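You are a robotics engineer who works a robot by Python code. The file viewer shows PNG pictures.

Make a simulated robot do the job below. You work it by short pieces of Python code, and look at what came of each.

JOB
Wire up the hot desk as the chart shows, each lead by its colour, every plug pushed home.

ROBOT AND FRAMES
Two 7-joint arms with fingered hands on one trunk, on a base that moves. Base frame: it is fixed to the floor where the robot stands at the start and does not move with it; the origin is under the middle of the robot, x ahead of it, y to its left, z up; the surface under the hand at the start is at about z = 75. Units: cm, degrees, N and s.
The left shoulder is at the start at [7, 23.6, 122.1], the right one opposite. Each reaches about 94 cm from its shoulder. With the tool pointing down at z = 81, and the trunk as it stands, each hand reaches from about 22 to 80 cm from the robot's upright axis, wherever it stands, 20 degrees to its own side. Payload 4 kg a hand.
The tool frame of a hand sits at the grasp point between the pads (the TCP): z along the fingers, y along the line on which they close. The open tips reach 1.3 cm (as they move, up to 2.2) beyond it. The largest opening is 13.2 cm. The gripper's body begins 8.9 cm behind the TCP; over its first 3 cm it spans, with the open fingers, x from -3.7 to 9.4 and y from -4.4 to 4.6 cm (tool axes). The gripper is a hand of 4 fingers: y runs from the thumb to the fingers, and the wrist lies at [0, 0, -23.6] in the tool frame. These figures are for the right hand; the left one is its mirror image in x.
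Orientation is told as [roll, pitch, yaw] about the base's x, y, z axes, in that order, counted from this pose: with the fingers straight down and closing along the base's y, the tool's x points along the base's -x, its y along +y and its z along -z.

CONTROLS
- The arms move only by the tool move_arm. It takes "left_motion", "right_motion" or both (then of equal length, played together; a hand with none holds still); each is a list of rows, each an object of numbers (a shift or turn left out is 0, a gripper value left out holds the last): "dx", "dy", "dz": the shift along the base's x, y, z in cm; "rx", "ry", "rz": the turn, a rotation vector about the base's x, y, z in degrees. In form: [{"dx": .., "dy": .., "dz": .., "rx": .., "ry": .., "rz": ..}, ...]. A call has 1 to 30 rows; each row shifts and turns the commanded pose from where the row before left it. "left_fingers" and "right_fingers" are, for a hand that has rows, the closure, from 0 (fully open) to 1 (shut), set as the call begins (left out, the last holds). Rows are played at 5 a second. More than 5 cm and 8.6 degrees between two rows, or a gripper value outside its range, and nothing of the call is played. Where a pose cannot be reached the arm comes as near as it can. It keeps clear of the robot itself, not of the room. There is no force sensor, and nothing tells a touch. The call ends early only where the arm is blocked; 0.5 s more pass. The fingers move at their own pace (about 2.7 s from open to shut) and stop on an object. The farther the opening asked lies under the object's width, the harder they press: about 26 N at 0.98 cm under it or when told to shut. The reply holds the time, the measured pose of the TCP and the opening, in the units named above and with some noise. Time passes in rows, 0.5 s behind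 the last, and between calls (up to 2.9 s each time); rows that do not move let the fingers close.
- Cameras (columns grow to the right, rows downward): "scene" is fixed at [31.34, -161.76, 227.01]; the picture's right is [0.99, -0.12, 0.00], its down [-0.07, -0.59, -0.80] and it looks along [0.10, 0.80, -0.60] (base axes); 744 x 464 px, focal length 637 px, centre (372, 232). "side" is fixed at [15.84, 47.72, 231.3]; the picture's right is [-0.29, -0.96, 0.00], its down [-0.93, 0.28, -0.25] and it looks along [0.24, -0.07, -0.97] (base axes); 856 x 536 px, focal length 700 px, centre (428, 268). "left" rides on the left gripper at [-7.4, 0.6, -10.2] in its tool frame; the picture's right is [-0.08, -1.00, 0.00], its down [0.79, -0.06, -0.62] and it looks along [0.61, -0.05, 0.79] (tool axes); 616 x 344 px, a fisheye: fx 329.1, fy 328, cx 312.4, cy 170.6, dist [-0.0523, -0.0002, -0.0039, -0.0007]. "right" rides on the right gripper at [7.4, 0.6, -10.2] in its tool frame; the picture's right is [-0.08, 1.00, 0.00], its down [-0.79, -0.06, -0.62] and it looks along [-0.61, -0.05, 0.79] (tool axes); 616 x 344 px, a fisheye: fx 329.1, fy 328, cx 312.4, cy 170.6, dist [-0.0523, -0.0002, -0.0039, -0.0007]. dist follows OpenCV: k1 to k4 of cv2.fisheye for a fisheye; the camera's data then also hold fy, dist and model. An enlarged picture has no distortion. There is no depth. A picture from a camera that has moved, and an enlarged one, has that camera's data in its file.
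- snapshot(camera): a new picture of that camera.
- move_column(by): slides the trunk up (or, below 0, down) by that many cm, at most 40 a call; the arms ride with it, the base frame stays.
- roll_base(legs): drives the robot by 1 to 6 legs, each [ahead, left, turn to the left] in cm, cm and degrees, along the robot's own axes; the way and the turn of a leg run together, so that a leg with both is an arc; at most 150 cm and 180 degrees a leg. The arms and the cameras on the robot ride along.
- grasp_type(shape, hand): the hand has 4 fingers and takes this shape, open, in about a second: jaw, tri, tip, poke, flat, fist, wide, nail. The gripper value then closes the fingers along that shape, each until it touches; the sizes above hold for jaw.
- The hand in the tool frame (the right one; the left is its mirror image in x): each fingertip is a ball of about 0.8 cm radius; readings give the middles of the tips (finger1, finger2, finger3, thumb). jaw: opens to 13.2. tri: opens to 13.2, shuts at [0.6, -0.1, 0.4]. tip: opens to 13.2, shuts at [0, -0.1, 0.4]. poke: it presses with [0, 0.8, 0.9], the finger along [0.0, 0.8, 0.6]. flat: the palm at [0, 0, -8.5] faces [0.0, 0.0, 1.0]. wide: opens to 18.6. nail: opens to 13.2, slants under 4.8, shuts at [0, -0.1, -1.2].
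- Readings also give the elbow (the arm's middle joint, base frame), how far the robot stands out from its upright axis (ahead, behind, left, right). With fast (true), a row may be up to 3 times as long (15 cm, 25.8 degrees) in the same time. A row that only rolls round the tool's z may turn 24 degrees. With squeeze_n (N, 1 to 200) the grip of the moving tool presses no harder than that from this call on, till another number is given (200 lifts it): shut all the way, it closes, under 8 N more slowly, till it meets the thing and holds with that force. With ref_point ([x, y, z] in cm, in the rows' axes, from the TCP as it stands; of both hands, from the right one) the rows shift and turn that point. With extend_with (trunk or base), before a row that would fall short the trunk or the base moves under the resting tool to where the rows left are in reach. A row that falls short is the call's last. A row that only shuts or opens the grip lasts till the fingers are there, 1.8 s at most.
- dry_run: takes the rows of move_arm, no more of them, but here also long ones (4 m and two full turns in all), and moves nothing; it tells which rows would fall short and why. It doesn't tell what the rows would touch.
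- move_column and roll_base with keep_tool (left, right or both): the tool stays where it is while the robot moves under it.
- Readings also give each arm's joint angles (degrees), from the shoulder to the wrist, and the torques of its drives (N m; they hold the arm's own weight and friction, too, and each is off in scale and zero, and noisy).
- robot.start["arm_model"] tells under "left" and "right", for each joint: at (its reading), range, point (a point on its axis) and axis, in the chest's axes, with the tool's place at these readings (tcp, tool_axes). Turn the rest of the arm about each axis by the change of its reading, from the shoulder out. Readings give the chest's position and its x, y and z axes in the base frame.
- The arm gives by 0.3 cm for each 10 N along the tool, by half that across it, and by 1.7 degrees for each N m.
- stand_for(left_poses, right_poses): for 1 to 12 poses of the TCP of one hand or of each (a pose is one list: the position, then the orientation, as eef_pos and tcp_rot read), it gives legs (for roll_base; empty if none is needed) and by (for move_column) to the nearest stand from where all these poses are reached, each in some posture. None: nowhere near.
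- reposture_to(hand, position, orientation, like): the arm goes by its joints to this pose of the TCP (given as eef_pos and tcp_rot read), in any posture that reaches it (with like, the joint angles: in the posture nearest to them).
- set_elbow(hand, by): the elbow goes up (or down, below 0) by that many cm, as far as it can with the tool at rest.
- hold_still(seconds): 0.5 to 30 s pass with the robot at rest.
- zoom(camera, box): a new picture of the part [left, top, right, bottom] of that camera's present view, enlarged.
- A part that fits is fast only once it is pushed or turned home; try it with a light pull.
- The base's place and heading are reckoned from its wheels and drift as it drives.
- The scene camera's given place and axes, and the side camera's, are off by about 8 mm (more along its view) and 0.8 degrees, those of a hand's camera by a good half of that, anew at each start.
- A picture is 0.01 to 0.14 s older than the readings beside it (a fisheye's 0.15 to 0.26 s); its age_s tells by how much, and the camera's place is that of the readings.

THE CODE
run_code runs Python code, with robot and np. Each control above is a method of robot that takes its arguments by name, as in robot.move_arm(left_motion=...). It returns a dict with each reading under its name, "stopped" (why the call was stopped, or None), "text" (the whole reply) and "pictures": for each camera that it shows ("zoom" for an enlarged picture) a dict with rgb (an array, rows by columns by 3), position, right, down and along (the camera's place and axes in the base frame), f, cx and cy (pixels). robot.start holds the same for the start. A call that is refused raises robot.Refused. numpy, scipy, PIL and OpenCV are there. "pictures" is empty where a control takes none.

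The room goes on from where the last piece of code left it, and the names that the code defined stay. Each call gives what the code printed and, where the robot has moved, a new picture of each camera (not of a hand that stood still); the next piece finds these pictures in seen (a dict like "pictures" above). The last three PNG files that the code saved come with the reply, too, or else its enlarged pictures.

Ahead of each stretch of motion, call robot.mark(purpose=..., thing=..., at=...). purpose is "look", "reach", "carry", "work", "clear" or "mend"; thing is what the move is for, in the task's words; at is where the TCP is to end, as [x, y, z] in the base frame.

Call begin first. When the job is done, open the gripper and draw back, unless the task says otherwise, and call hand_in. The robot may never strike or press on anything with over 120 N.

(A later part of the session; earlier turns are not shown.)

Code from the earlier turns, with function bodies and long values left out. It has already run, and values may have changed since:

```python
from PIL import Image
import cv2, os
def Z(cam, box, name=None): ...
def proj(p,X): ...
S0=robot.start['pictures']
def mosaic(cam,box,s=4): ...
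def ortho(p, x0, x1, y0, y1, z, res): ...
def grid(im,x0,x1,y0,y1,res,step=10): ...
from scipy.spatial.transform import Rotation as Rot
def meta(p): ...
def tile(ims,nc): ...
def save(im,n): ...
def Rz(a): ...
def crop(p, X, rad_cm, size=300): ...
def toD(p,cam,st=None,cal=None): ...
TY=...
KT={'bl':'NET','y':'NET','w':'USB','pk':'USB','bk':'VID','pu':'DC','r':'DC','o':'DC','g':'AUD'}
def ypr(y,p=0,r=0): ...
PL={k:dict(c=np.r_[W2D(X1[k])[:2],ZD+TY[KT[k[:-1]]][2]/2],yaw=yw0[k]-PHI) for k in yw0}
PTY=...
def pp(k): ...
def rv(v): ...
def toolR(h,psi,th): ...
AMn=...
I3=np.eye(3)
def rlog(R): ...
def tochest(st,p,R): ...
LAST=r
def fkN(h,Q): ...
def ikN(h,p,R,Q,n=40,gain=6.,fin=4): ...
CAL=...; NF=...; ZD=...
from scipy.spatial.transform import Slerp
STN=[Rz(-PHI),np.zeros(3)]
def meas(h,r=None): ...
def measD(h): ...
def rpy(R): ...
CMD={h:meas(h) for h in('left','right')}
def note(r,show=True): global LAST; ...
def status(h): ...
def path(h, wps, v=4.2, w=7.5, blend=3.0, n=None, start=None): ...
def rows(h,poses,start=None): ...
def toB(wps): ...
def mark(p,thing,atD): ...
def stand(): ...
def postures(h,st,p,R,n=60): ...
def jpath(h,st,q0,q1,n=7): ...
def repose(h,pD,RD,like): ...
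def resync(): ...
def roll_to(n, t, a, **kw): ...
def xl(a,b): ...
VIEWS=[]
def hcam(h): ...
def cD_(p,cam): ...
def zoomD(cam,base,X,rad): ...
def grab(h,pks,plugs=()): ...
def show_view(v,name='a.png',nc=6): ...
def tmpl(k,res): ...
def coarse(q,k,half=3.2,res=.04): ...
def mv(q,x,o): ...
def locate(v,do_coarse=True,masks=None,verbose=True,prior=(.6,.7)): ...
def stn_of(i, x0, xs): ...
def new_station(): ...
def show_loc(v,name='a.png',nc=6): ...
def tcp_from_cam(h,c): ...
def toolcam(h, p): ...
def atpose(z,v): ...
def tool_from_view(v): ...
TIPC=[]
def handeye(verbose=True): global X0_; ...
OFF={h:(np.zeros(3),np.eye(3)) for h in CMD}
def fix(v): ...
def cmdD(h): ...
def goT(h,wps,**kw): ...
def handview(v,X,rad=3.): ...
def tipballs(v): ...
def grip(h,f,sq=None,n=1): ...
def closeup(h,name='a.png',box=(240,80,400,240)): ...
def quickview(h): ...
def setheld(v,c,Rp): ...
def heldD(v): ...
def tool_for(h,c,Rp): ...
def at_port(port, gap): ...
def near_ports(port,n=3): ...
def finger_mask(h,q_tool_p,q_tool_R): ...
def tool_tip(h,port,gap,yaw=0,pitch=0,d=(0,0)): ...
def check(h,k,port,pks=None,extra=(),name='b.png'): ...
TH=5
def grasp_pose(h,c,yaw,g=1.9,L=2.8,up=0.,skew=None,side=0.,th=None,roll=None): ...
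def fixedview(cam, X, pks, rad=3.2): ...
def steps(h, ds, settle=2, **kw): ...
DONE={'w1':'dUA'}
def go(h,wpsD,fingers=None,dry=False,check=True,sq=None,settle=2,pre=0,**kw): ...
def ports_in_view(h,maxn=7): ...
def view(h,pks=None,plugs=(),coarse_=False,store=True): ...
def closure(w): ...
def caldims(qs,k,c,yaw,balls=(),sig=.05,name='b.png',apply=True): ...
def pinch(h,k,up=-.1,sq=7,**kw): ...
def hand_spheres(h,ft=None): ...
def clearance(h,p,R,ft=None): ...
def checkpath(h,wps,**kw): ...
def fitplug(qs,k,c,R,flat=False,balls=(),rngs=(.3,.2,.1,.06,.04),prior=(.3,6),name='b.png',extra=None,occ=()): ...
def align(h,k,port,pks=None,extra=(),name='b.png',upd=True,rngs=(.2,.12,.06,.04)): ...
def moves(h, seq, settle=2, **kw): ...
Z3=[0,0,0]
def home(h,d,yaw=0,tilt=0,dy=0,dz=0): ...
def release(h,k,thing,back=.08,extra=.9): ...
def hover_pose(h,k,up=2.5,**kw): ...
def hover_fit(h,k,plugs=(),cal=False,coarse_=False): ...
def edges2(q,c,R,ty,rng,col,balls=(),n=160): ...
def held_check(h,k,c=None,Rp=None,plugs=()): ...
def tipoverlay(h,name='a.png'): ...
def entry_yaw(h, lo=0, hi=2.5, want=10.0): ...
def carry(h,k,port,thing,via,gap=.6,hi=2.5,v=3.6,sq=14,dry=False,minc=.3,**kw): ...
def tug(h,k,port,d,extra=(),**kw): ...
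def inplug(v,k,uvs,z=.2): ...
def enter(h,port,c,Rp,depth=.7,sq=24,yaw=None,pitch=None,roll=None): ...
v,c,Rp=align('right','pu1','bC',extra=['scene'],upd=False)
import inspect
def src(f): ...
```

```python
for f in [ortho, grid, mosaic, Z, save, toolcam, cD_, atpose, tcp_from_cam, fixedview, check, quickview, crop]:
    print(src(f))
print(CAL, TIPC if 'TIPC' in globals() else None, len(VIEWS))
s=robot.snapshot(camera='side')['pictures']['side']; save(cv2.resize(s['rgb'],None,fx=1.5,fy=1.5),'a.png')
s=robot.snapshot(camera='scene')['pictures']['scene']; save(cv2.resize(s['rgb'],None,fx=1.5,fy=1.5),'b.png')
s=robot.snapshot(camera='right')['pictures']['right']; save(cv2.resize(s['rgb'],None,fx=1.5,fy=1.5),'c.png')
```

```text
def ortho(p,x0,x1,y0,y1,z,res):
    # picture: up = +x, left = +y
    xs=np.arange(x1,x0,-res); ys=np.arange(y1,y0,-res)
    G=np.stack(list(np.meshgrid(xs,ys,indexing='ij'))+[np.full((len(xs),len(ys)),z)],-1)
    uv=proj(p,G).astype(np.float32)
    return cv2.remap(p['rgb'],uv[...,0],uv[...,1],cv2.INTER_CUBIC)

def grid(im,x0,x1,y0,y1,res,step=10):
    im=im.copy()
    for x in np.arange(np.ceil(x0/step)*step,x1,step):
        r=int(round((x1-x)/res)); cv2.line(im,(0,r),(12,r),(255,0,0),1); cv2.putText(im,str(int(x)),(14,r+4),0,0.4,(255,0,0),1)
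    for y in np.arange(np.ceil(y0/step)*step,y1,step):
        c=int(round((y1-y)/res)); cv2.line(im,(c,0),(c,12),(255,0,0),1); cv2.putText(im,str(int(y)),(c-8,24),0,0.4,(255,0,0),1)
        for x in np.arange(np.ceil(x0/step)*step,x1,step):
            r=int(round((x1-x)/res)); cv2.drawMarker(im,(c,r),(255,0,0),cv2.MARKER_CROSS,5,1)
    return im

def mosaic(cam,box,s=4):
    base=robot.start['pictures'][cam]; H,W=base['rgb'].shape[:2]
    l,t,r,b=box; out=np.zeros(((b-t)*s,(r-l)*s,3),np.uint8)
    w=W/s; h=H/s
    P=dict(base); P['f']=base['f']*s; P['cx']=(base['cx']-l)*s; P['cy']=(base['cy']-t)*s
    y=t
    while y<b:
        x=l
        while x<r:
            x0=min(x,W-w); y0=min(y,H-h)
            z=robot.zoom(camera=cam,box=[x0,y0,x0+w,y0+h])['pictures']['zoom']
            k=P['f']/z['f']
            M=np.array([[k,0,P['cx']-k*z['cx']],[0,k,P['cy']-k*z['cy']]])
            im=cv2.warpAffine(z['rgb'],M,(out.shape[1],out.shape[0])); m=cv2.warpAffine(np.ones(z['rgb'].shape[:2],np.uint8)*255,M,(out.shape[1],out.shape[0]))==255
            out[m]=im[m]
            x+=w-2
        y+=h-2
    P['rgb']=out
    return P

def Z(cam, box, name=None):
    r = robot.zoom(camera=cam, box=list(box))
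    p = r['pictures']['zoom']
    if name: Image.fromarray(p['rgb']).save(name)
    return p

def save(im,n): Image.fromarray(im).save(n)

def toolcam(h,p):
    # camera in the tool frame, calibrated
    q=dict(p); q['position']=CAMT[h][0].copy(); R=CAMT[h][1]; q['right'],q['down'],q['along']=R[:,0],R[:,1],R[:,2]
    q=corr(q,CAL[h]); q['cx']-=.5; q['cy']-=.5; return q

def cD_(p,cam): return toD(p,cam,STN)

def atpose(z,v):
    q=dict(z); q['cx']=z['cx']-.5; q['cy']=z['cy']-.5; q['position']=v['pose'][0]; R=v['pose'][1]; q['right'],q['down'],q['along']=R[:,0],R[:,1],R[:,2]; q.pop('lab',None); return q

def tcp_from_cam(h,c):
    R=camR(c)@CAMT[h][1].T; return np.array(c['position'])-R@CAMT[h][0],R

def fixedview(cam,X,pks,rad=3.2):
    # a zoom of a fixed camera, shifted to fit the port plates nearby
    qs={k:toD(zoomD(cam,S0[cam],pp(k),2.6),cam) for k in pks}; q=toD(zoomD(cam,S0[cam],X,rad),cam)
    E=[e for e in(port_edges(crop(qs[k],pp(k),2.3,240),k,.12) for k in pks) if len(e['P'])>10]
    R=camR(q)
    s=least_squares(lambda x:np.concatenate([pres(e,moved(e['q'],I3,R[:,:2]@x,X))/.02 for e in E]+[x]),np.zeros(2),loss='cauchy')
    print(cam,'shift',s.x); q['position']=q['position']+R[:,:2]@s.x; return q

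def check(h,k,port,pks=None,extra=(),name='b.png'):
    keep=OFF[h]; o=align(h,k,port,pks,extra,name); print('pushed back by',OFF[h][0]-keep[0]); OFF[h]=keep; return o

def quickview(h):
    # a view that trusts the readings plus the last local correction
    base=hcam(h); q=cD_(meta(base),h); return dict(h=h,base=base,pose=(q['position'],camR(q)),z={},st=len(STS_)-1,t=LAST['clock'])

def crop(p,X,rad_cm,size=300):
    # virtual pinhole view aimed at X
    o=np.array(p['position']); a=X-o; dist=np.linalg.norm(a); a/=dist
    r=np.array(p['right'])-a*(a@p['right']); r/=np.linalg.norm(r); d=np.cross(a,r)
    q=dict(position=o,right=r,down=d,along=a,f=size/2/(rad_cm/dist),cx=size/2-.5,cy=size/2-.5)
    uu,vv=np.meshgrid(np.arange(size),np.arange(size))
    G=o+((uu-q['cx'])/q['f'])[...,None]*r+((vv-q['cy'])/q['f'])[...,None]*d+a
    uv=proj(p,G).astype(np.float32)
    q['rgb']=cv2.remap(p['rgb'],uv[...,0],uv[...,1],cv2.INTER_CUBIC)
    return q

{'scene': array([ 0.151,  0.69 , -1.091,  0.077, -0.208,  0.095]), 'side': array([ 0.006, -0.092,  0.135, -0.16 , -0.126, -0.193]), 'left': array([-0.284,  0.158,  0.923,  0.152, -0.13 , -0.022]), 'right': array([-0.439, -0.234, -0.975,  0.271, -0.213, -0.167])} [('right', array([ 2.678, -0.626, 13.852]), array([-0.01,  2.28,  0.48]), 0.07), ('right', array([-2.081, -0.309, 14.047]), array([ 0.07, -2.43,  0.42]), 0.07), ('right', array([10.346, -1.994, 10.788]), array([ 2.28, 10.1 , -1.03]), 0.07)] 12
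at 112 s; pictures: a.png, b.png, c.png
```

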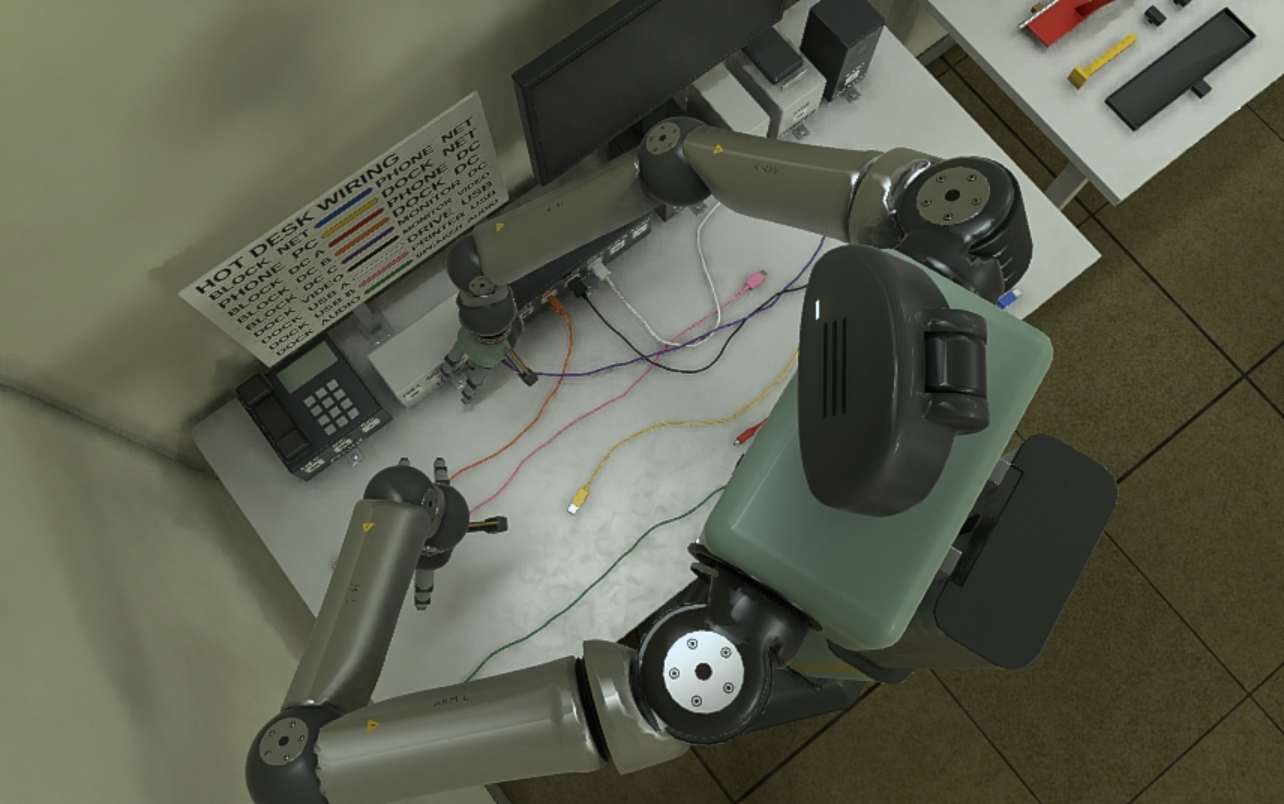

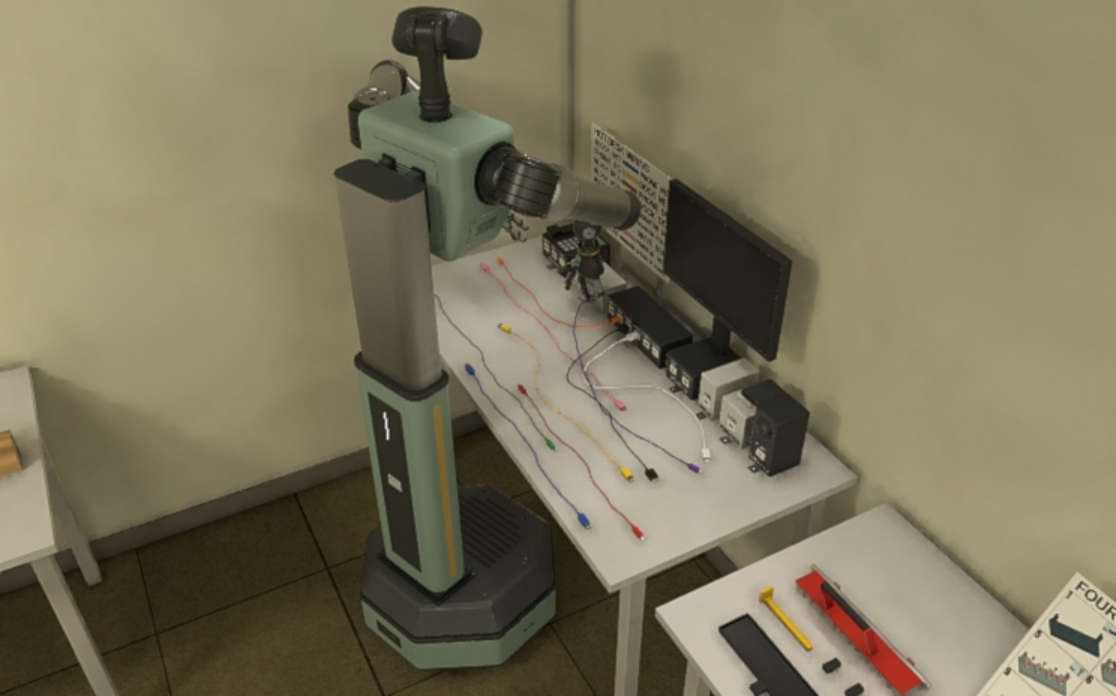

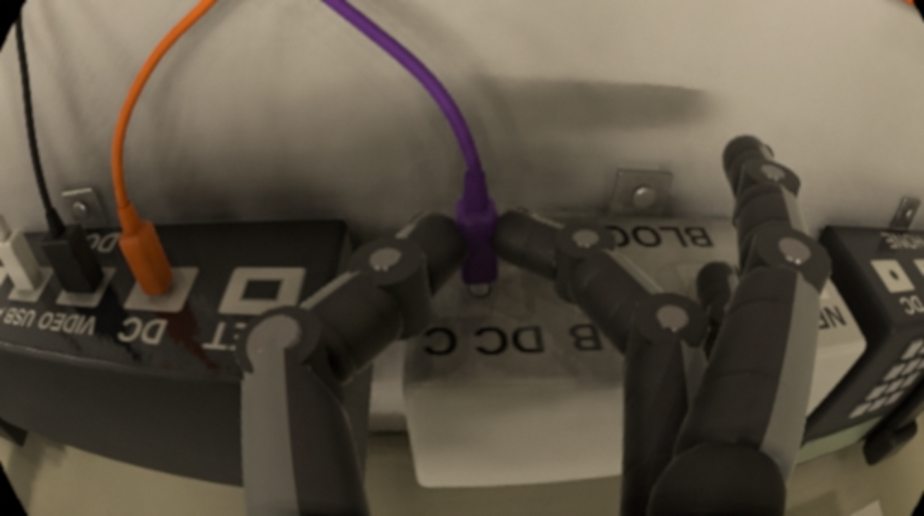

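```python
v,c,Rp=align('right','pu1','bC',upd=False,extra=['scene'])
p,R=tool_from_view(v); o=np.array([0,-.2,.45])
print(Rot.from_matrix(R@toolR('right',0,TH).T).as_euler('ZYX',degrees=True))
for yw in (4,5,6,7,8):
    R2=Rz(yw)@R; p2=p+R@o-R2@o+[.68,0,0]; print(yw,round(clearance('right',p2,R2),2))
```

```text
right dev [-0.033  0.105 -0.001 -0.032 -0.014 -0.063] sd [0.039 0.029 0.04  0.061 0.186 0.052] med 0.18 {'bC': (35, 0.01), 'dNET': (39, 0.01), 'bA': (15, 0.004), 'pDC': (44, 0.008), 'dDC': (26, 0.006)}
hand - cmd [-0.395 -0.053 -0.031]
plug pu1 [82.242 27.995 79.346] ypr [ 3.8  1.6 -3. ] sd [0.03 0.01 0.03 2.65 1.28 0.64] n [66, 33] med [0.002, 0.024]
in tool [-0.403 -0.152  0.87 ] rel ypr [-2.5  1.2 -5.3]
TIP - PORT [ 0.273  0.003 -0.047]  front-face gap 0.675  hand clearance 0.08
tips in plug [array([-0.46,  1.01,  0.37]), array([-0.37, -1.25,  0.26])] [0.98, -1.03]
[6.159 0.226 2.226]
4 -0.1
5 0.01
6 0.12
7 0.23
8 0.23
at 112 s; pictures: b.png
```

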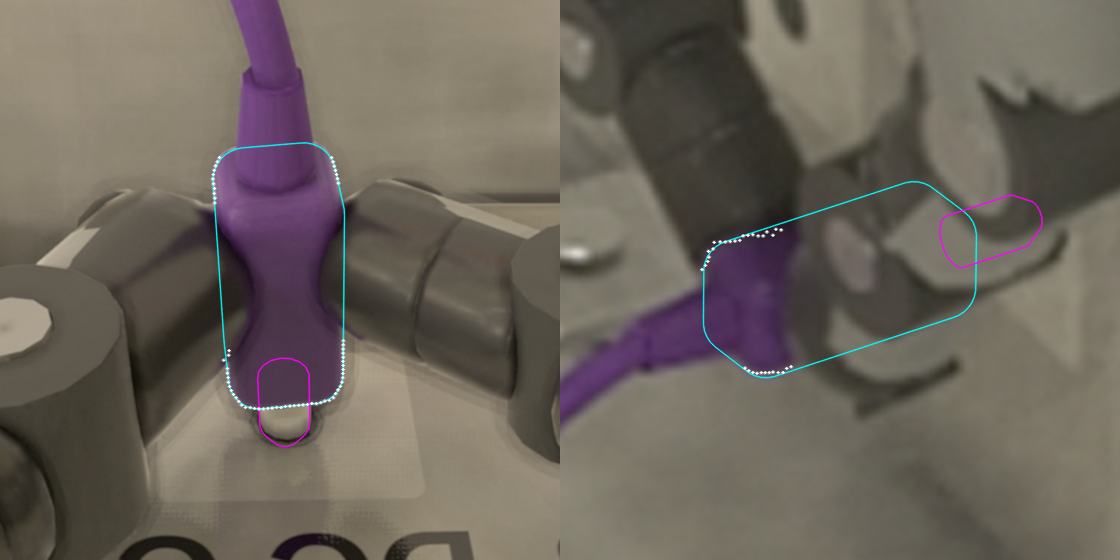

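```python
mark('work','purple lead: push the plug home in BLOCK DC C',cmdD('right')[0]+[.7,0,0])
home('right',1.3,yaw=6.5,dy=.1)
v,c,Rp=align('right','pu1','bC',upd=False,extra=['scene'])
```

```text
right t 113.4 D [82.456 28.091 80.407] meas-cmd(D) [-0.762  0.183  0.156] [-0.27  0.41 -0.34] w 0.86 q [61.6, 4.7, -95.9, 53.6, -61.3, -20.0, 53.1] chest z 139.71
[[2.31, 7.79, 0.4], [-0.02, 0.91, 0.55], [-2.33, 7.8, 0.47], [0.07, -1.37, 0.14]] [30.28, 1.9, 6.89, -3.56, 3.39, -3.16, -0.29]
right dev [ 0.089  0.116  0.027 -0.152 -0.009 -0.016] sd [0.039 0.03  0.037 0.064 0.181 0.052] med 0.14 {'bC': (18, 0.003), 'dNET': (42, 0.007), 'bA': (11, 0.01), 'pDC': (44, 0.006), 'dDC': (27, 0.004)}
hand - cmd [-0.953 -0.18  -0.016]
plug pu1 [82.829 27.96  79.411] ypr [ 5.5  2.9 -3.8] sd [0.04 0.01 0.04 3.01 1.34 0.66] n [64, 16] med [0.004, 0.013]
in tool [-0.265 -0.174  0.805] rel ypr [-7.1  2.  -6. ]
TIP - PORT [ 0.851  0.038 -0.036]  front-face gap 0.093  hand clearance 0.06
tips in plug [array([-0.41,  1.01,  0.33]), array([-0.24, -1.27,  0.31])] [3.39, -3.16]
at 113 s; pictures: scene, right, side, b.png
```

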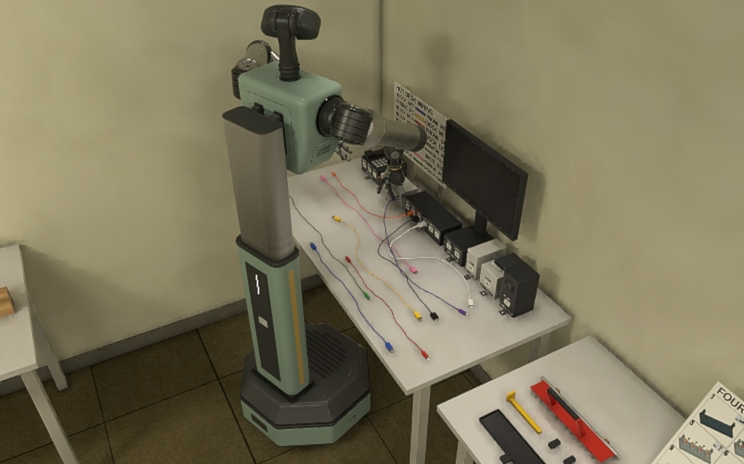

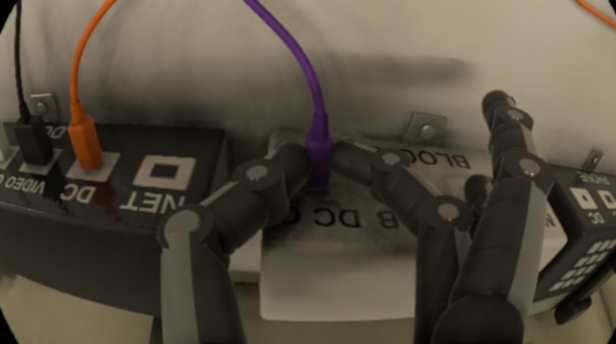

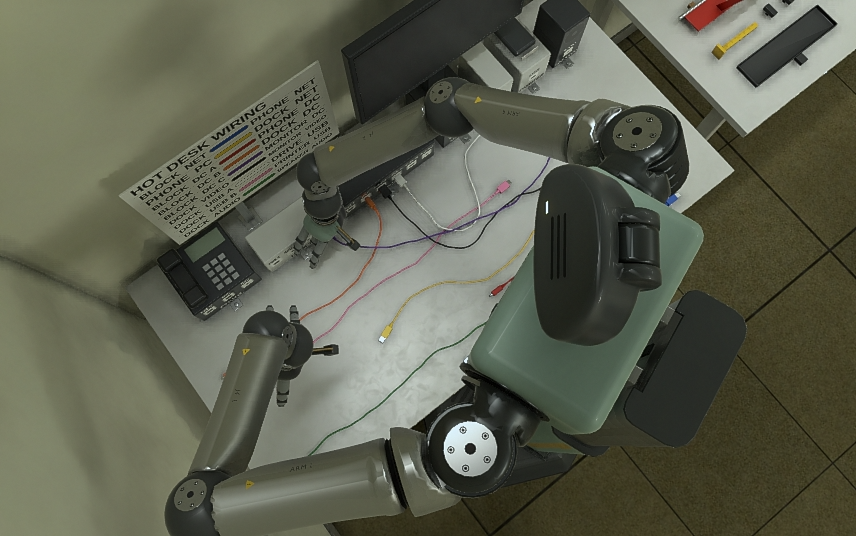

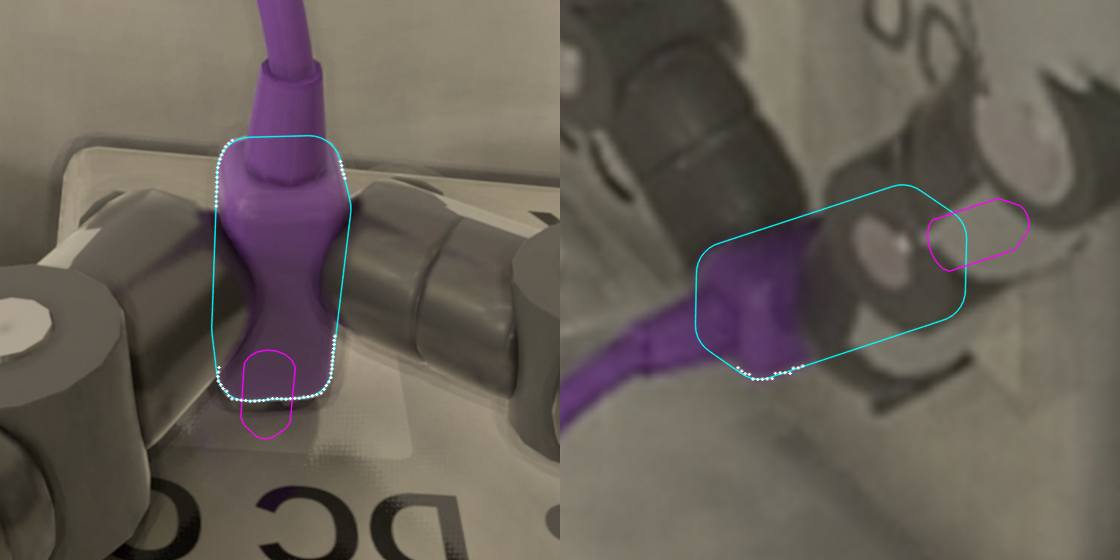

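```python
moves('right',[([.08,.14,0],[0,0,.8]),([.1,.12,0],Z3)])
v,c,Rp=align('right','pu1','bC',upd=False,extra=['scene'])
```

```text
right t 114.3 D [82.439 28.077 80.337] meas-cmd(D) [-0.957 -0.091  0.086] [-0.33  0.6   0.06] w 0.89 q [61.7, 4.0, -96.2, 52.4, -61.3, -19.3, 51.9] chest z 139.69
[[2.31, 7.79, 0.4], [-0.02, 0.91, 0.55], [-2.33, 7.8, 0.47], [0.07, -1.37, 0.14]] [32.4, 1.24, 7.42, -3.92, 4.57, -3.58, -0.33]
right dev [-0.06  -0.003 -0.044 -0.065  0.007  0.042] sd [0.039 0.03  0.036 0.065 0.18  0.052] med 0.15 {'bC': (23, 0.012), 'dNET': (42, 0.006), 'bA': (16, 0.007), 'pDC': (43, 0.005), 'dDC': (25, 0.006)}
hand - cmd [-1.098 -0.352 -0.057]
plug pu1 [82.896 28.035 79.329] ypr [ 3.   1.2 -5.9] sd [0.03 0.01 0.02 3.07 1.18 0.73] n [61, 47] med [0.005, 0.017]
in tool [-0.292 -0.197  0.848] rel ypr [-10.4   0.   -7.9]
TIP - PORT [ 0.928  0.013 -0.047]  front-face gap 0.021  hand clearance 0.13
tips in plug [array([-0.49,  0.99,  0.41]), array([-0.19, -1.28,  0.32])] [4.57, -3.58]
at 114 s; pictures: scene, side, b.png
```

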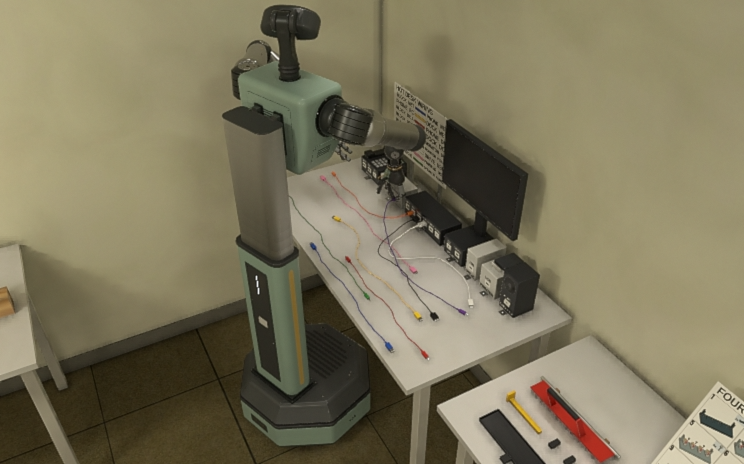

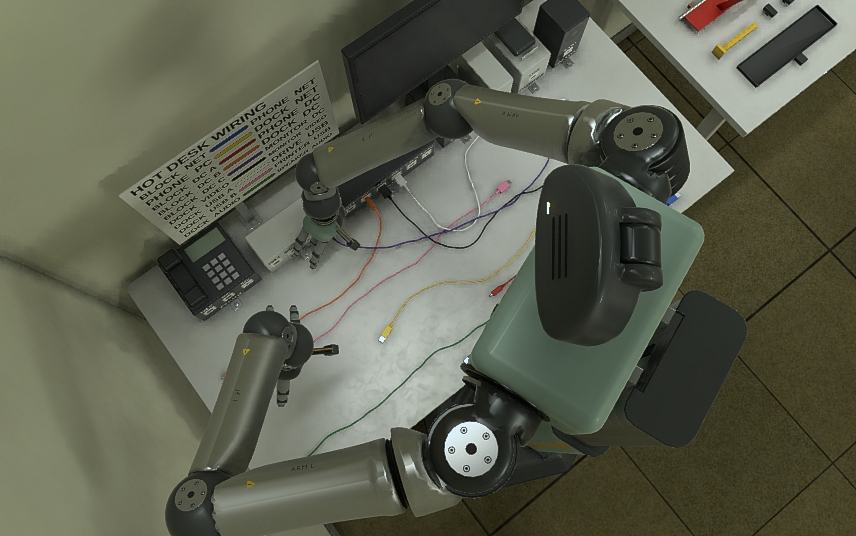

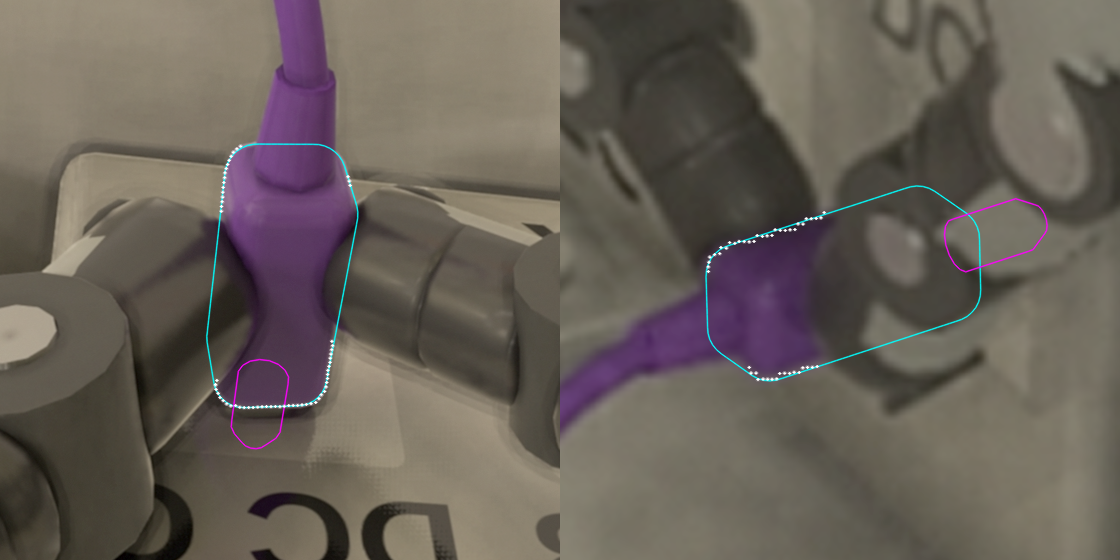

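```python
def tug(h,k,port,d,dy=0,dz=0,extra=(),**kw):
    r=moves(h,[([-.3*d,.4*dy,.4*dz],Z3),([-.4*d,.4*dy,.4*dz],Z3),([-.3*d,.2*dy,.2*dz],Z3)])
    v,c,Rp=align(h,k,port,upd=False,extra=extra,name='c.png',**kw); p,R=tool_from_view(v)
    return NF-(c+Rp[:,0]*1.4)[0],(p-cmdD(h)[0])[0]
print(tug('right','pu1','bC',1.35,dy=-.22))
```

```text
right t 115.4 D [82.381 28.068 80.337] meas-cmd(D) [0.336 0.12  0.086] [-0.14 -0.18 -0.34] w 0.86 q [61.5, 5.3, -95.9, 55.7, -61.2, -21.4, 53.6] chest z 139.81
[[2.31, 7.79, 0.4], [-0.02, 0.91, 0.55], [-2.33, 7.8, 0.47], [0.07, -1.37, 0.14]] [21.45, -4.18, 6.41, 3.12, 0.65, 0.43, -0.27]
right dev [ 0.009 -0.068  0.004 -0.166 -0.004  0.019] sd [0.038 0.03  0.036 0.063 0.179 0.052] med 0.15 {'bC': (23, 0.008), 'dNET': (42, 0.007), 'bA': (13, 0.01), 'pDC': (43, 0.005), 'dDC': (27, 0.005)}
hand - cmd [ 0.124 -0.177 -0.011]
plug pu1 [82.934 28.016 79.262] ypr [ 4.  -0.4 -5.6] sd [0.13 0.03 0.17 3.45 3.2  0.94] n [62] med [0.004]
in tool [-0.438 -0.213  0.978] rel ypr [-9.1 -0.7 -7.7]
TIP - PORT [ 0.965  0.033 -0.051]  front-face gap -0.017  hand clearance 0.27
tips in plug [array([-0.62,  0.97,  0.53]), array([-0.37, -1.3 ,  0.44])] [0.65, 0.43]
(np.float64(-0.016846769410577167), np.float64(0.12439662514532301))
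at 115 s; pictures: scene, side, c.png
```

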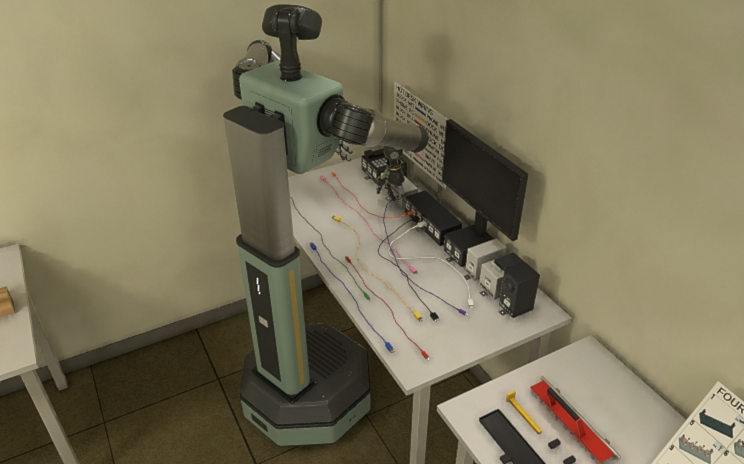

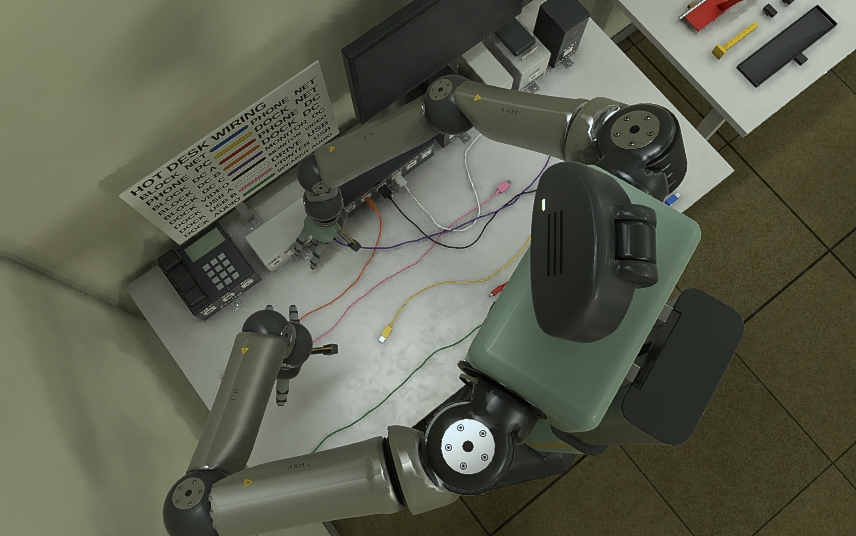

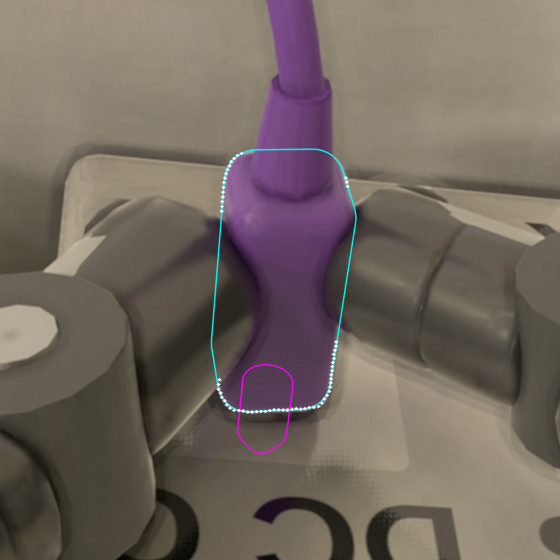

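```python
DONE['pu1']='bC'
def deskmap(cam,x0=36,x1=92,y0=-58,y1=72,res=.1,s=4,z=None):
    q=toD(meta(S0[cam]),cam); H,W=S0[cam]['rgb'].shape[:2]
    uv=proj(q,np.array([[x,y,ZD] for x in(x0,x1) for y in(y0,y1)])); l,t=np.maximum(uv.min(0)-3,0).astype(int); r,b=np.minimum(uv.max(0)+3,[W,H]).astype(int)
    P=toD(mosaic(cam,[l,t,r,b],s),cam); return grid(ortho(P,x0,x1,y0,y1,ZD+.3 if z is None else z,res),x0,x1,y0,y1,res),P
a,Pside=deskmap('side'); b,Pscene=deskmap('scene'); save(np.vstack([a,b]),'a.png')
```

```text
at 115 s; pictures: a.png
```

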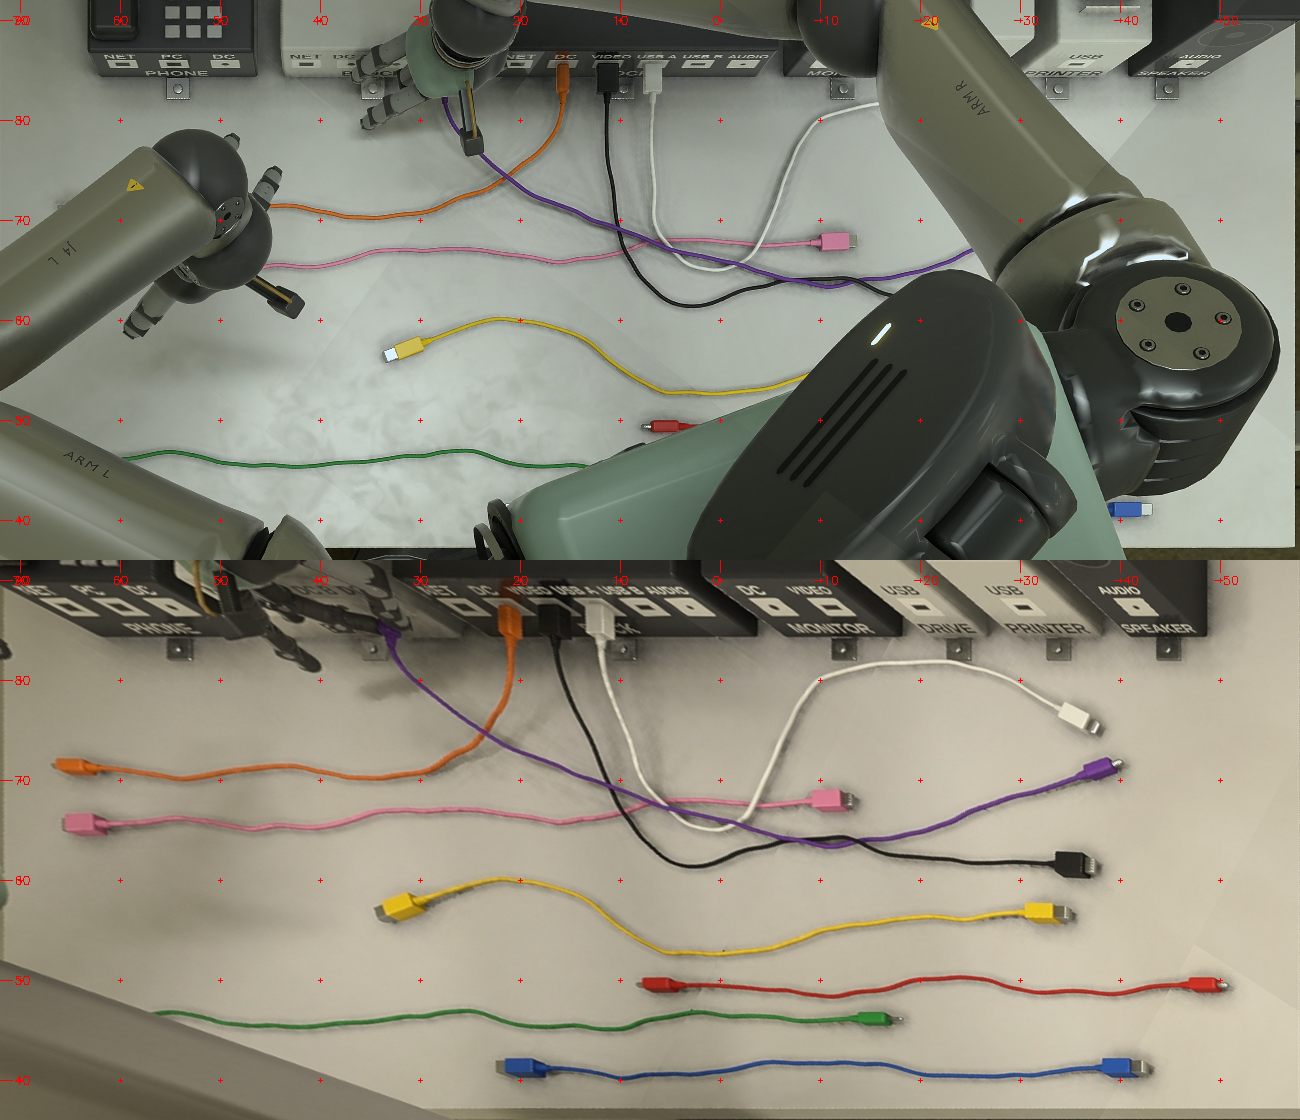

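```python
def fixedfit(k,c,yaw,cams=('scene',),name='b.png'):
    c=np.r_[c[:2],ZD+TY[KT[k[:-1]]][2]/2]; qs=[toD(zoomD(cam,S0[cam],c,3.2),cam) for cam in cams]
    c,Rp=fitplug(qs,k,c,ypr(yaw),flat=True,rngs=(.6,.4,.25,.12,.1),prior=(1.5,25),name=name); y=float(np.degrees(np.arctan2(Rp[1,0],Rp[0,0])))
    PL[k]=dict(c=c,yaw=y); return np.array(Image.open(name))
ims=[fixedfit('w2',[76.5,-35.3],-120),fixedfit('bk2',[61.5,-35.3],-92),fixedfit('pu2',[71,-38.2],-73),fixedfit('pk2',[67.9,-11],-90),fixedfit('y2',[56.6,-32.4],-92),fixedfit('o1',[71.3,65],88)]
save(tile([cv2.resize(i,(400,400)) for i in ims],3),'b.png')
def track(h,st,poses,q0,step=4.):
    # follow a list of poses from q0; report joints, margin, elbow
    q=np.array([q0],float); out=[]; prev=None
    for nm,(p,R) in poses:
        if prev is None:
            P,Rr,_,_=fkN(h,q); prev=(Rz(st[2])@P[0]+[st[0],st[1],122.1+st[3]],Rz(st[2])@Rr[0])
        n=max(2,int(max(np.linalg.norm(p-prev[0])/step,np.degrees(np.linalg.norm(rlog(R@prev[1].T)))/8))); sl=Slerp([0,1],Rot.from_matrix([prev[1],R])); worst=0
        for s in np.linspace(0,1,n+1)[1:]:
            pc,Rc=tochest(st,prev[0]*(1-s)+p*s,sl(s).as_matrix()); q,e,m,pts=ikN(h,pc,Rc,q,8,3,3); worst=max(worst,e[0])
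        prev=(p,R); print(f'{nm:6s}',q[0].round(0),'err',round(worst,2),'margin',round(m[0]),'elbow',(Rz(st[2])@pts[0,3]+[st[0],st[1],122.1+st[3]]).round(0))
    return q[0]
def portpose(h,port,yaw=12,dn=1.):
    s=1 if h=='right' else -1; R=Rz(s*yaw)@toolR(h,0,TH); return pp(port)+[-1.9+dn,0,.8],R
print(AMn['left']['rg'].T)
h='left'; seq=[]
for k,port in(('w2','drv'),('pk2','prn'),('bk2','mVID'),('pu2','mDC'),('y2','dNET')):
    seq+=[(k,grasp_pose(h,PL[k]['c'],PL[k]['yaw'])),(port,portpose(h,port))]
track(h,[26,-16,-25,17.7],seq,LAST['left_joint angles'])
```

```text
plug w2 [ 76.025 -35.901  75.691] ypr [-118.3   -0.     0. ] sd [0.02 0.03 0.   0.05 0.05 0.86] n [107] med [0.018]
plug bk2 [ 61.382 -35.485  75.711] ypr [-93.3  -0.   -0. ] sd [0.01 0.02 0.   0.05 0.05 0.8 ] n [115] med [0.014]
plug pu2 [ 70.934 -38.254  75.749] ypr [-70.5  -0.    0. ] sd [0.01 0.02 0.   0.05 0.05 1.08] n [124] med [0.018]
plug pk2 [ 67.801 -11.256  75.692] ypr [-88.1  -0.   -0. ] sd [0.01 0.03 0.   0.05 0.05 0.81] n [113] med [0.01]
plug y2 [ 56.518 -32.591  75.777] ypr [-91.4  -0.   -0. ] sd [0.01 0.03 0.   0.05 0.05 0.76] n [108] med [0.01]
plug o1 [71.141 63.944 75.749] ypr [87.2  0.  -0. ] sd [0.01 0.03 0.   0.05 0.05 0.75] n [132] med [0.014]
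[[ -66.  -23. -147.    2.  -84. -115. -172.]
 [ 170.  147.  147.  144.   84.  115.  172.]]
w2     [  70.   -1. -130.   50.  -44.   12.  -44.] err 0.0 margin 17 elbow [ 70. -14. 126.]
drv    [ 61.  25. -94.  67. -61. -21.  51.] err 0.0 margin 23 elbow [ 73.   1. 124.]
pk2    [  62.   45. -118.  100.  -40.  -23.  -28.] err 0.0 margin 29 elbow [ 72.  13. 126.]
prn    [ 61.   6. -91.  44. -62. -19.  46.] err 0.0 margin 22 elbow [ 70. -10. 123.]
bk2    [  63.    6. -116.   77.  -51.  -18.  -11.] err 0.0 margin 29 elbow [ 70. -10. 123.]
mVID   [ 60.  38. -96.  79. -57. -21.  49.] err 0.0 margin 27 elbow [ 73.   9. 125.]
pu2    [  63.    3. -111.   59.  -52.  -11.   -1.] err 0.0 margin 26 elbow [ 69. -11. 123.]
mDC    [ 60.  46. -97.  83. -54. -21.  46.] err 0.0 margin 30 elbow [ 72.  14. 126.]
y2     [  59.    9. -114.   87.  -53.  -27.   -5.] err 0.0 margin 31 elbow [ 70.  -7. 121.]
dNET   [  56.   76. -106.   81.  -36.   -3.   19.] err 0.0 margin 41 elbow [ 64.  29. 133.]
at 115 s; pictures: b.png
```

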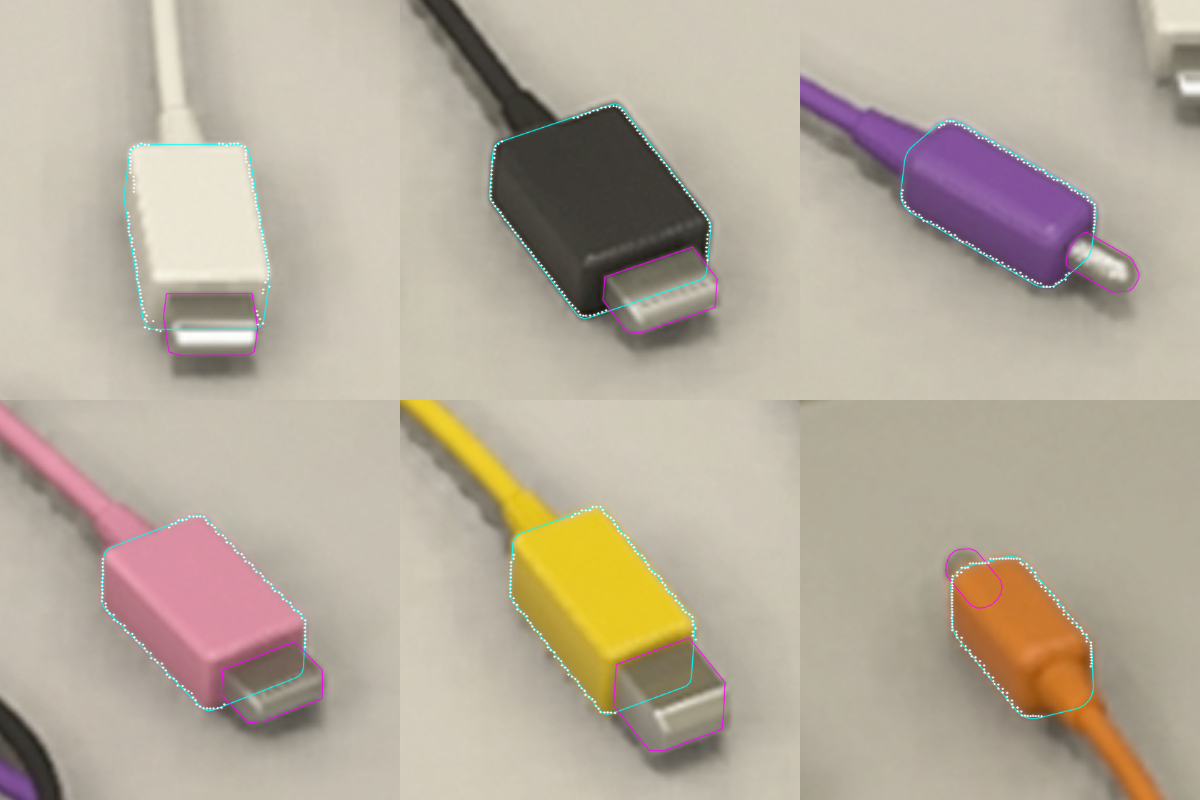

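```python
def segd(a,b,c,d):
    s=np.linspace(0,1,40)[:,None]; A=a+(b-a)*s; C=c+(d-c)*np.linspace(0,1,300)[:,None]
    return np.linalg.norm(A[:,None]-C[None],axis=2).min()
def armcaps(h,st,q):
    P,R,pts,_=fkN(h,np.array([q],float)); o=np.array([st[0],st[1],122.1+st[3]]); f=lambda x:Rz(st[2])@x+o
    return [(f(pts[0,1]),f(pts[0,3]),8.),(f(pts[0,3]),f(pts[0,5]),6.),(f(pts[0,5]),f(P[0]),8.)]
camS=toD(meta(S0['scene']),'scene')['position']; camT=toD(meta(S0['side']),'side')['position']; print(camS,camT)
S2=np.array([26,-16,-25,17.7]); st0=stand(); print(st0)
for cx,cy,z in((32,-28,96),(24,-20,96),(20,-28,96),(22,-12,95),(15,-35,96),(28,-12,95)):
    pD=np.r_[st0[:2],0]+Rz(st0[2])@[cx,cy,z]; RD=toolR('right',st0[2]-5,TH)
    print((cx,cy,z),pD.round(0),end=' '); q=track('right',st0,[('park',(pD,RD))],LAST['right_joint angles'])
    caps=armcaps('right',S2,q); print('     at S2',[c[1].round(0) for c in caps],{k:round(min(segd(a,b,camS,X)-r for a,b,r in caps)) for k,X in [(k,pp(k)-[2,0,0]) for k in('prn','drv','mVID','mDC','dNET')]+[(k,PL[k]['c']) for k in('pk2','bk2','y2')]})
```

```text
[ -30.49  -163.216  227.108] [ 32.293  38.537 231.192]
[29.972 10.38  20.408 17.71 ]
(32, -28, 96) [70. -5. 96.] park   [  75.   66. -104.  136.  -73.  -29.   72.] err 0.0 margin 8 elbow [ 70. -33. 135.]
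     at S2 [array([ 24., -75., 135.]), array([ 41., -54., 120.]), array([ 43., -55.,  96.])] {'prn': 9, 'drv': 5, 'mVID': 2, 'mDC': 0, 'dNET': 4, 'pk2': -7, 'bk2': -4, 'y2': -7}
(24, -20, 96) [59.  0. 96.] park   [  78.   43. -117.  144.  -80.  -39.  110.] err 2.57 margin 0 elbow [ 77. -20. 133.]
     at S2 [array([ 37., -71., 133.]), array([ 39., -44., 119.]), array([ 41., -46.,  95.])] {'prn': 2, 'drv': -2, 'mVID': -4, 'mDC': -4, 'dNET': -1, 'pk2': -4, 'bk2': 3, 'y2': -2}
(20, -28, 96) [58. -9. 96.] park   [  69.   74. -114.  144.  -71.  -45.   77.] err 6.52 margin 0 elbow [ 66. -36. 134.]
     at S2 [array([ 18., -74., 134.]), array([ 32., -52., 117.]), array([ 33., -55.,  94.])] {'prn': 14, 'drv': 12, 'mVID': 10, 'mDC': 10, 'dNET': 7, 'pk2': 0, 'bk2': 4, 'y2': 0}
(22, -12, 95) [55.  7. 95.] park   [  80.   15. -121.  143.  -81.  -36.  134.] err 0.0 margin 1 elbow [ 78.  -4. 132.]
     at S2 [array([ 50., -60., 132.]), array([ 39., -35., 119.]), array([ 41., -36.,  95.])] {'prn': 7, 'drv': 2, 'mVID': -1, 'mDC': -3, 'dNET': -6, 'pk2': 2, 'bk2': 9, 'y2': 4}
(15, -35, 96) [ 56. -17.  96.] park   [  57.  105. -113.  144.  -43.  -42.   29.] err 6.75 margin 0 elbow [ 51. -44. 142.]
     at S2 [array([  2., -69., 142.]), array([ 22., -57., 117.]), array([ 23., -60.,  94.])] {'prn': 23, 'drv': 20, 'mVID': 18, 'mDC': 17, 'dNET': 12, 'pk2': 8, 'bk2': 11, 'y2': 7}
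(28, -12, 95) [60.  9. 95.] park   [  78.   26. -113.  136.  -80.  -31.  116.] err 0.0 margin 4 elbow [ 78. -10. 132.]
     at S2 [array([ 45., -65., 132.]), array([ 45., -38., 119.]), array([ 46., -39.,  95.])] {'prn': 4, 'drv': -2, 'mVID': -5, 'mDC': -6, 'dNET': -4, 'pk2': -4, 'bk2': 4, 'y2': 0}
at 115 s; pictures: none, as the robot has not moved
```

```python
for cx,cy,z in((28,-34,92),(26,-30,90),(24,-36,92),(30,-38,92),(22,-40,92),(26,-26,88)):
    pD=np.r_[st0[:2],0]+Rz(st0[2])@[cx,cy,z]; RD=toolR('right',st0[2]-15,TH)
    print((cx,cy,z),pD.round(0),end=' '); q=track('right',st0,[('park',(pD,RD))],LAST['right_joint angles'])
    caps=armcaps('right',S2,q); print('     at S2',[c[1].round(0) for c in caps],{k:round(min(segd(a,b,camS,X)-r for a,b,r in caps)) for k,X in [(k,pp(k)-[2,0,0]) for k in('prn','drv','mVID','mDC','dNET')]+[(k,PL[k]['c']) for k in('pk2','bk2','y2')]})
```

```text
(28, -34, 92) [ 68. -12.  92.] park   [  63.   80. -103.  134.  -60.  -34.   61.] err 0.0 margin 10 elbow [ 64. -38. 135.]
     at S2 [array([ 15., -74., 135.]), array([ 35., -57., 116.]), array([ 37., -59.,  92.])] {'prn': 12, 'drv': 9, 'mVID': 8, 'mDC': 7, 'dNET': 8, 'pk2': -2, 'bk2': 0, 'y2': -5}
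(26, -30, 90) [65. -9. 90.] park   [  60.   72. -106.  135.  -60.  -42.   69.] err 0.0 margin 9 elbow [ 66. -36. 132.]
     at S2 [array([ 19., -74., 132.]), array([ 35., -53., 114.]), array([ 37., -54.,  90.])] {'prn': 15, 'drv': 11, 'mVID': 9, 'mDC': 9, 'dNET': 7, 'pk2': -1, 'bk2': 2, 'y2': -2}
(24, -36, 92) [ 65. -15.  92.] park   [  59.   88. -105.  137.  -53.  -36.   53.] err 0.0 margin 7 elbow [ 60. -41. 137.]
     at S2 [array([ 10., -73., 137.]), array([ 31., -57., 116.]), array([ 33., -59.,  92.])] {'prn': 16, 'drv': 13, 'mVID': 11, 'mDC': 11, 'dNET': 10, 'pk2': 1, 'bk2': 3, 'y2': -1}
(30, -38, 92) [ 71. -15.  92.] park   [  64.   84. -102.  129.  -58.  -29.   52.] err 0.0 margin 15 elbow [ 62. -40. 136.]
     at S2 [array([ 13., -74., 136.]), array([ 36., -62., 116.]), array([ 37., -63.,  92.])] {'prn': 10, 'drv': 8, 'mVID': 7, 'mDC': 8, 'dNET': 9, 'pk2': 0, 'bk2': -3, 'y2': -7}
(22, -40, 92) [ 65. -19.  92.] park   [  57.   97. -106.  136.  -45.  -33.   40.] err 0.0 margin 8 elbow [ 55. -43. 140.]
     at S2 [array([  6., -71., 140.]), array([ 27., -60., 116.]), array([ 29., -62.,  92.])] {'prn': 18, 'drv': 15, 'mVID': 14, 'mDC': 14, 'dNET': 11, 'pk2': 4, 'bk2': 5, 'y2': 1}
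(26, -26, 88) [63. -5. 88.] park   [  58.   62. -107.  133.  -62.  -45.   77.] err 0.0 margin 11 elbow [ 69. -31. 129.]
     at S2 [array([ 24., -73., 129.]), array([ 37., -49., 112.]), array([ 39., -51.,  88.])] {'prn': 11, 'drv': 9, 'mVID': 8, 'mDC': 8, 'dNET': 6, 'pk2': -2, 'bk2': 1, 'y2': -3}
at 115 s; pictures: none, as the robot has not moved
```

```python
h='right'; release(h,'pu1','purple lead',extra=.8)
p,R=cmdD(h); pD=np.r_[st0[:2],0]+Rz(st0[2])@[26,-32,91]; RD=toolR('right',st0[2]-15,TH)
mark('clear','purple lead',pD)
wp=[(p+[-.6,0,2.8],R),(p+[-5,-2,9],R),(pD,RD)]
checkpath(h,wp,blend=1.8); r=goT(h,wp,blend=1.8)
if r and not r['stopped']:
    mark('reach','white lead: right plug',PL['w2']['c']+[0,0,3])
    roll_to(26,-16,-25); new_station(); OFF['right']=(np.zeros(3),I3.copy()); OFF['left']=(np.zeros(3),I3.copy())
    print(measD('left'),measD('right'))
```

```text
opened to 1.92
clearance [ 0.7  1.8  4.6  7.7  9.5 10.7 11.9 13.1 14.3 15.6 16.8 18.  18.9 19.2]
right t 121.2 D [ 65.243 -10.373  91.144] meas-cmd(D) [-0.041  0.473  0.109] [ 0.21 -0.14  0.06] w 1.9 q [64.3, 76.9, -109.5, 137.0, -57.2, -39.8, 64.2] chest z 139.62
   elbow [ 65. -38. 134.]
stand [ 25.57  -15.807 -26.292  17.55 ] t 123.8
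(array([ 78.592, -10.951,  93.252]), array([[ 0.956,  0.147,  0.254],
       [ 0.143, -0.989,  0.037],
       [ 0.257,  0.001, -0.966]])) (array([ 35.317, -55.925,  91.155]), array([[-0.753,  0.654,  0.065],
       [ 0.652,  0.756, -0.051],
       [-0.083,  0.004, -0.997]]))
at 124 s; pictures: scene, right, left, side
```

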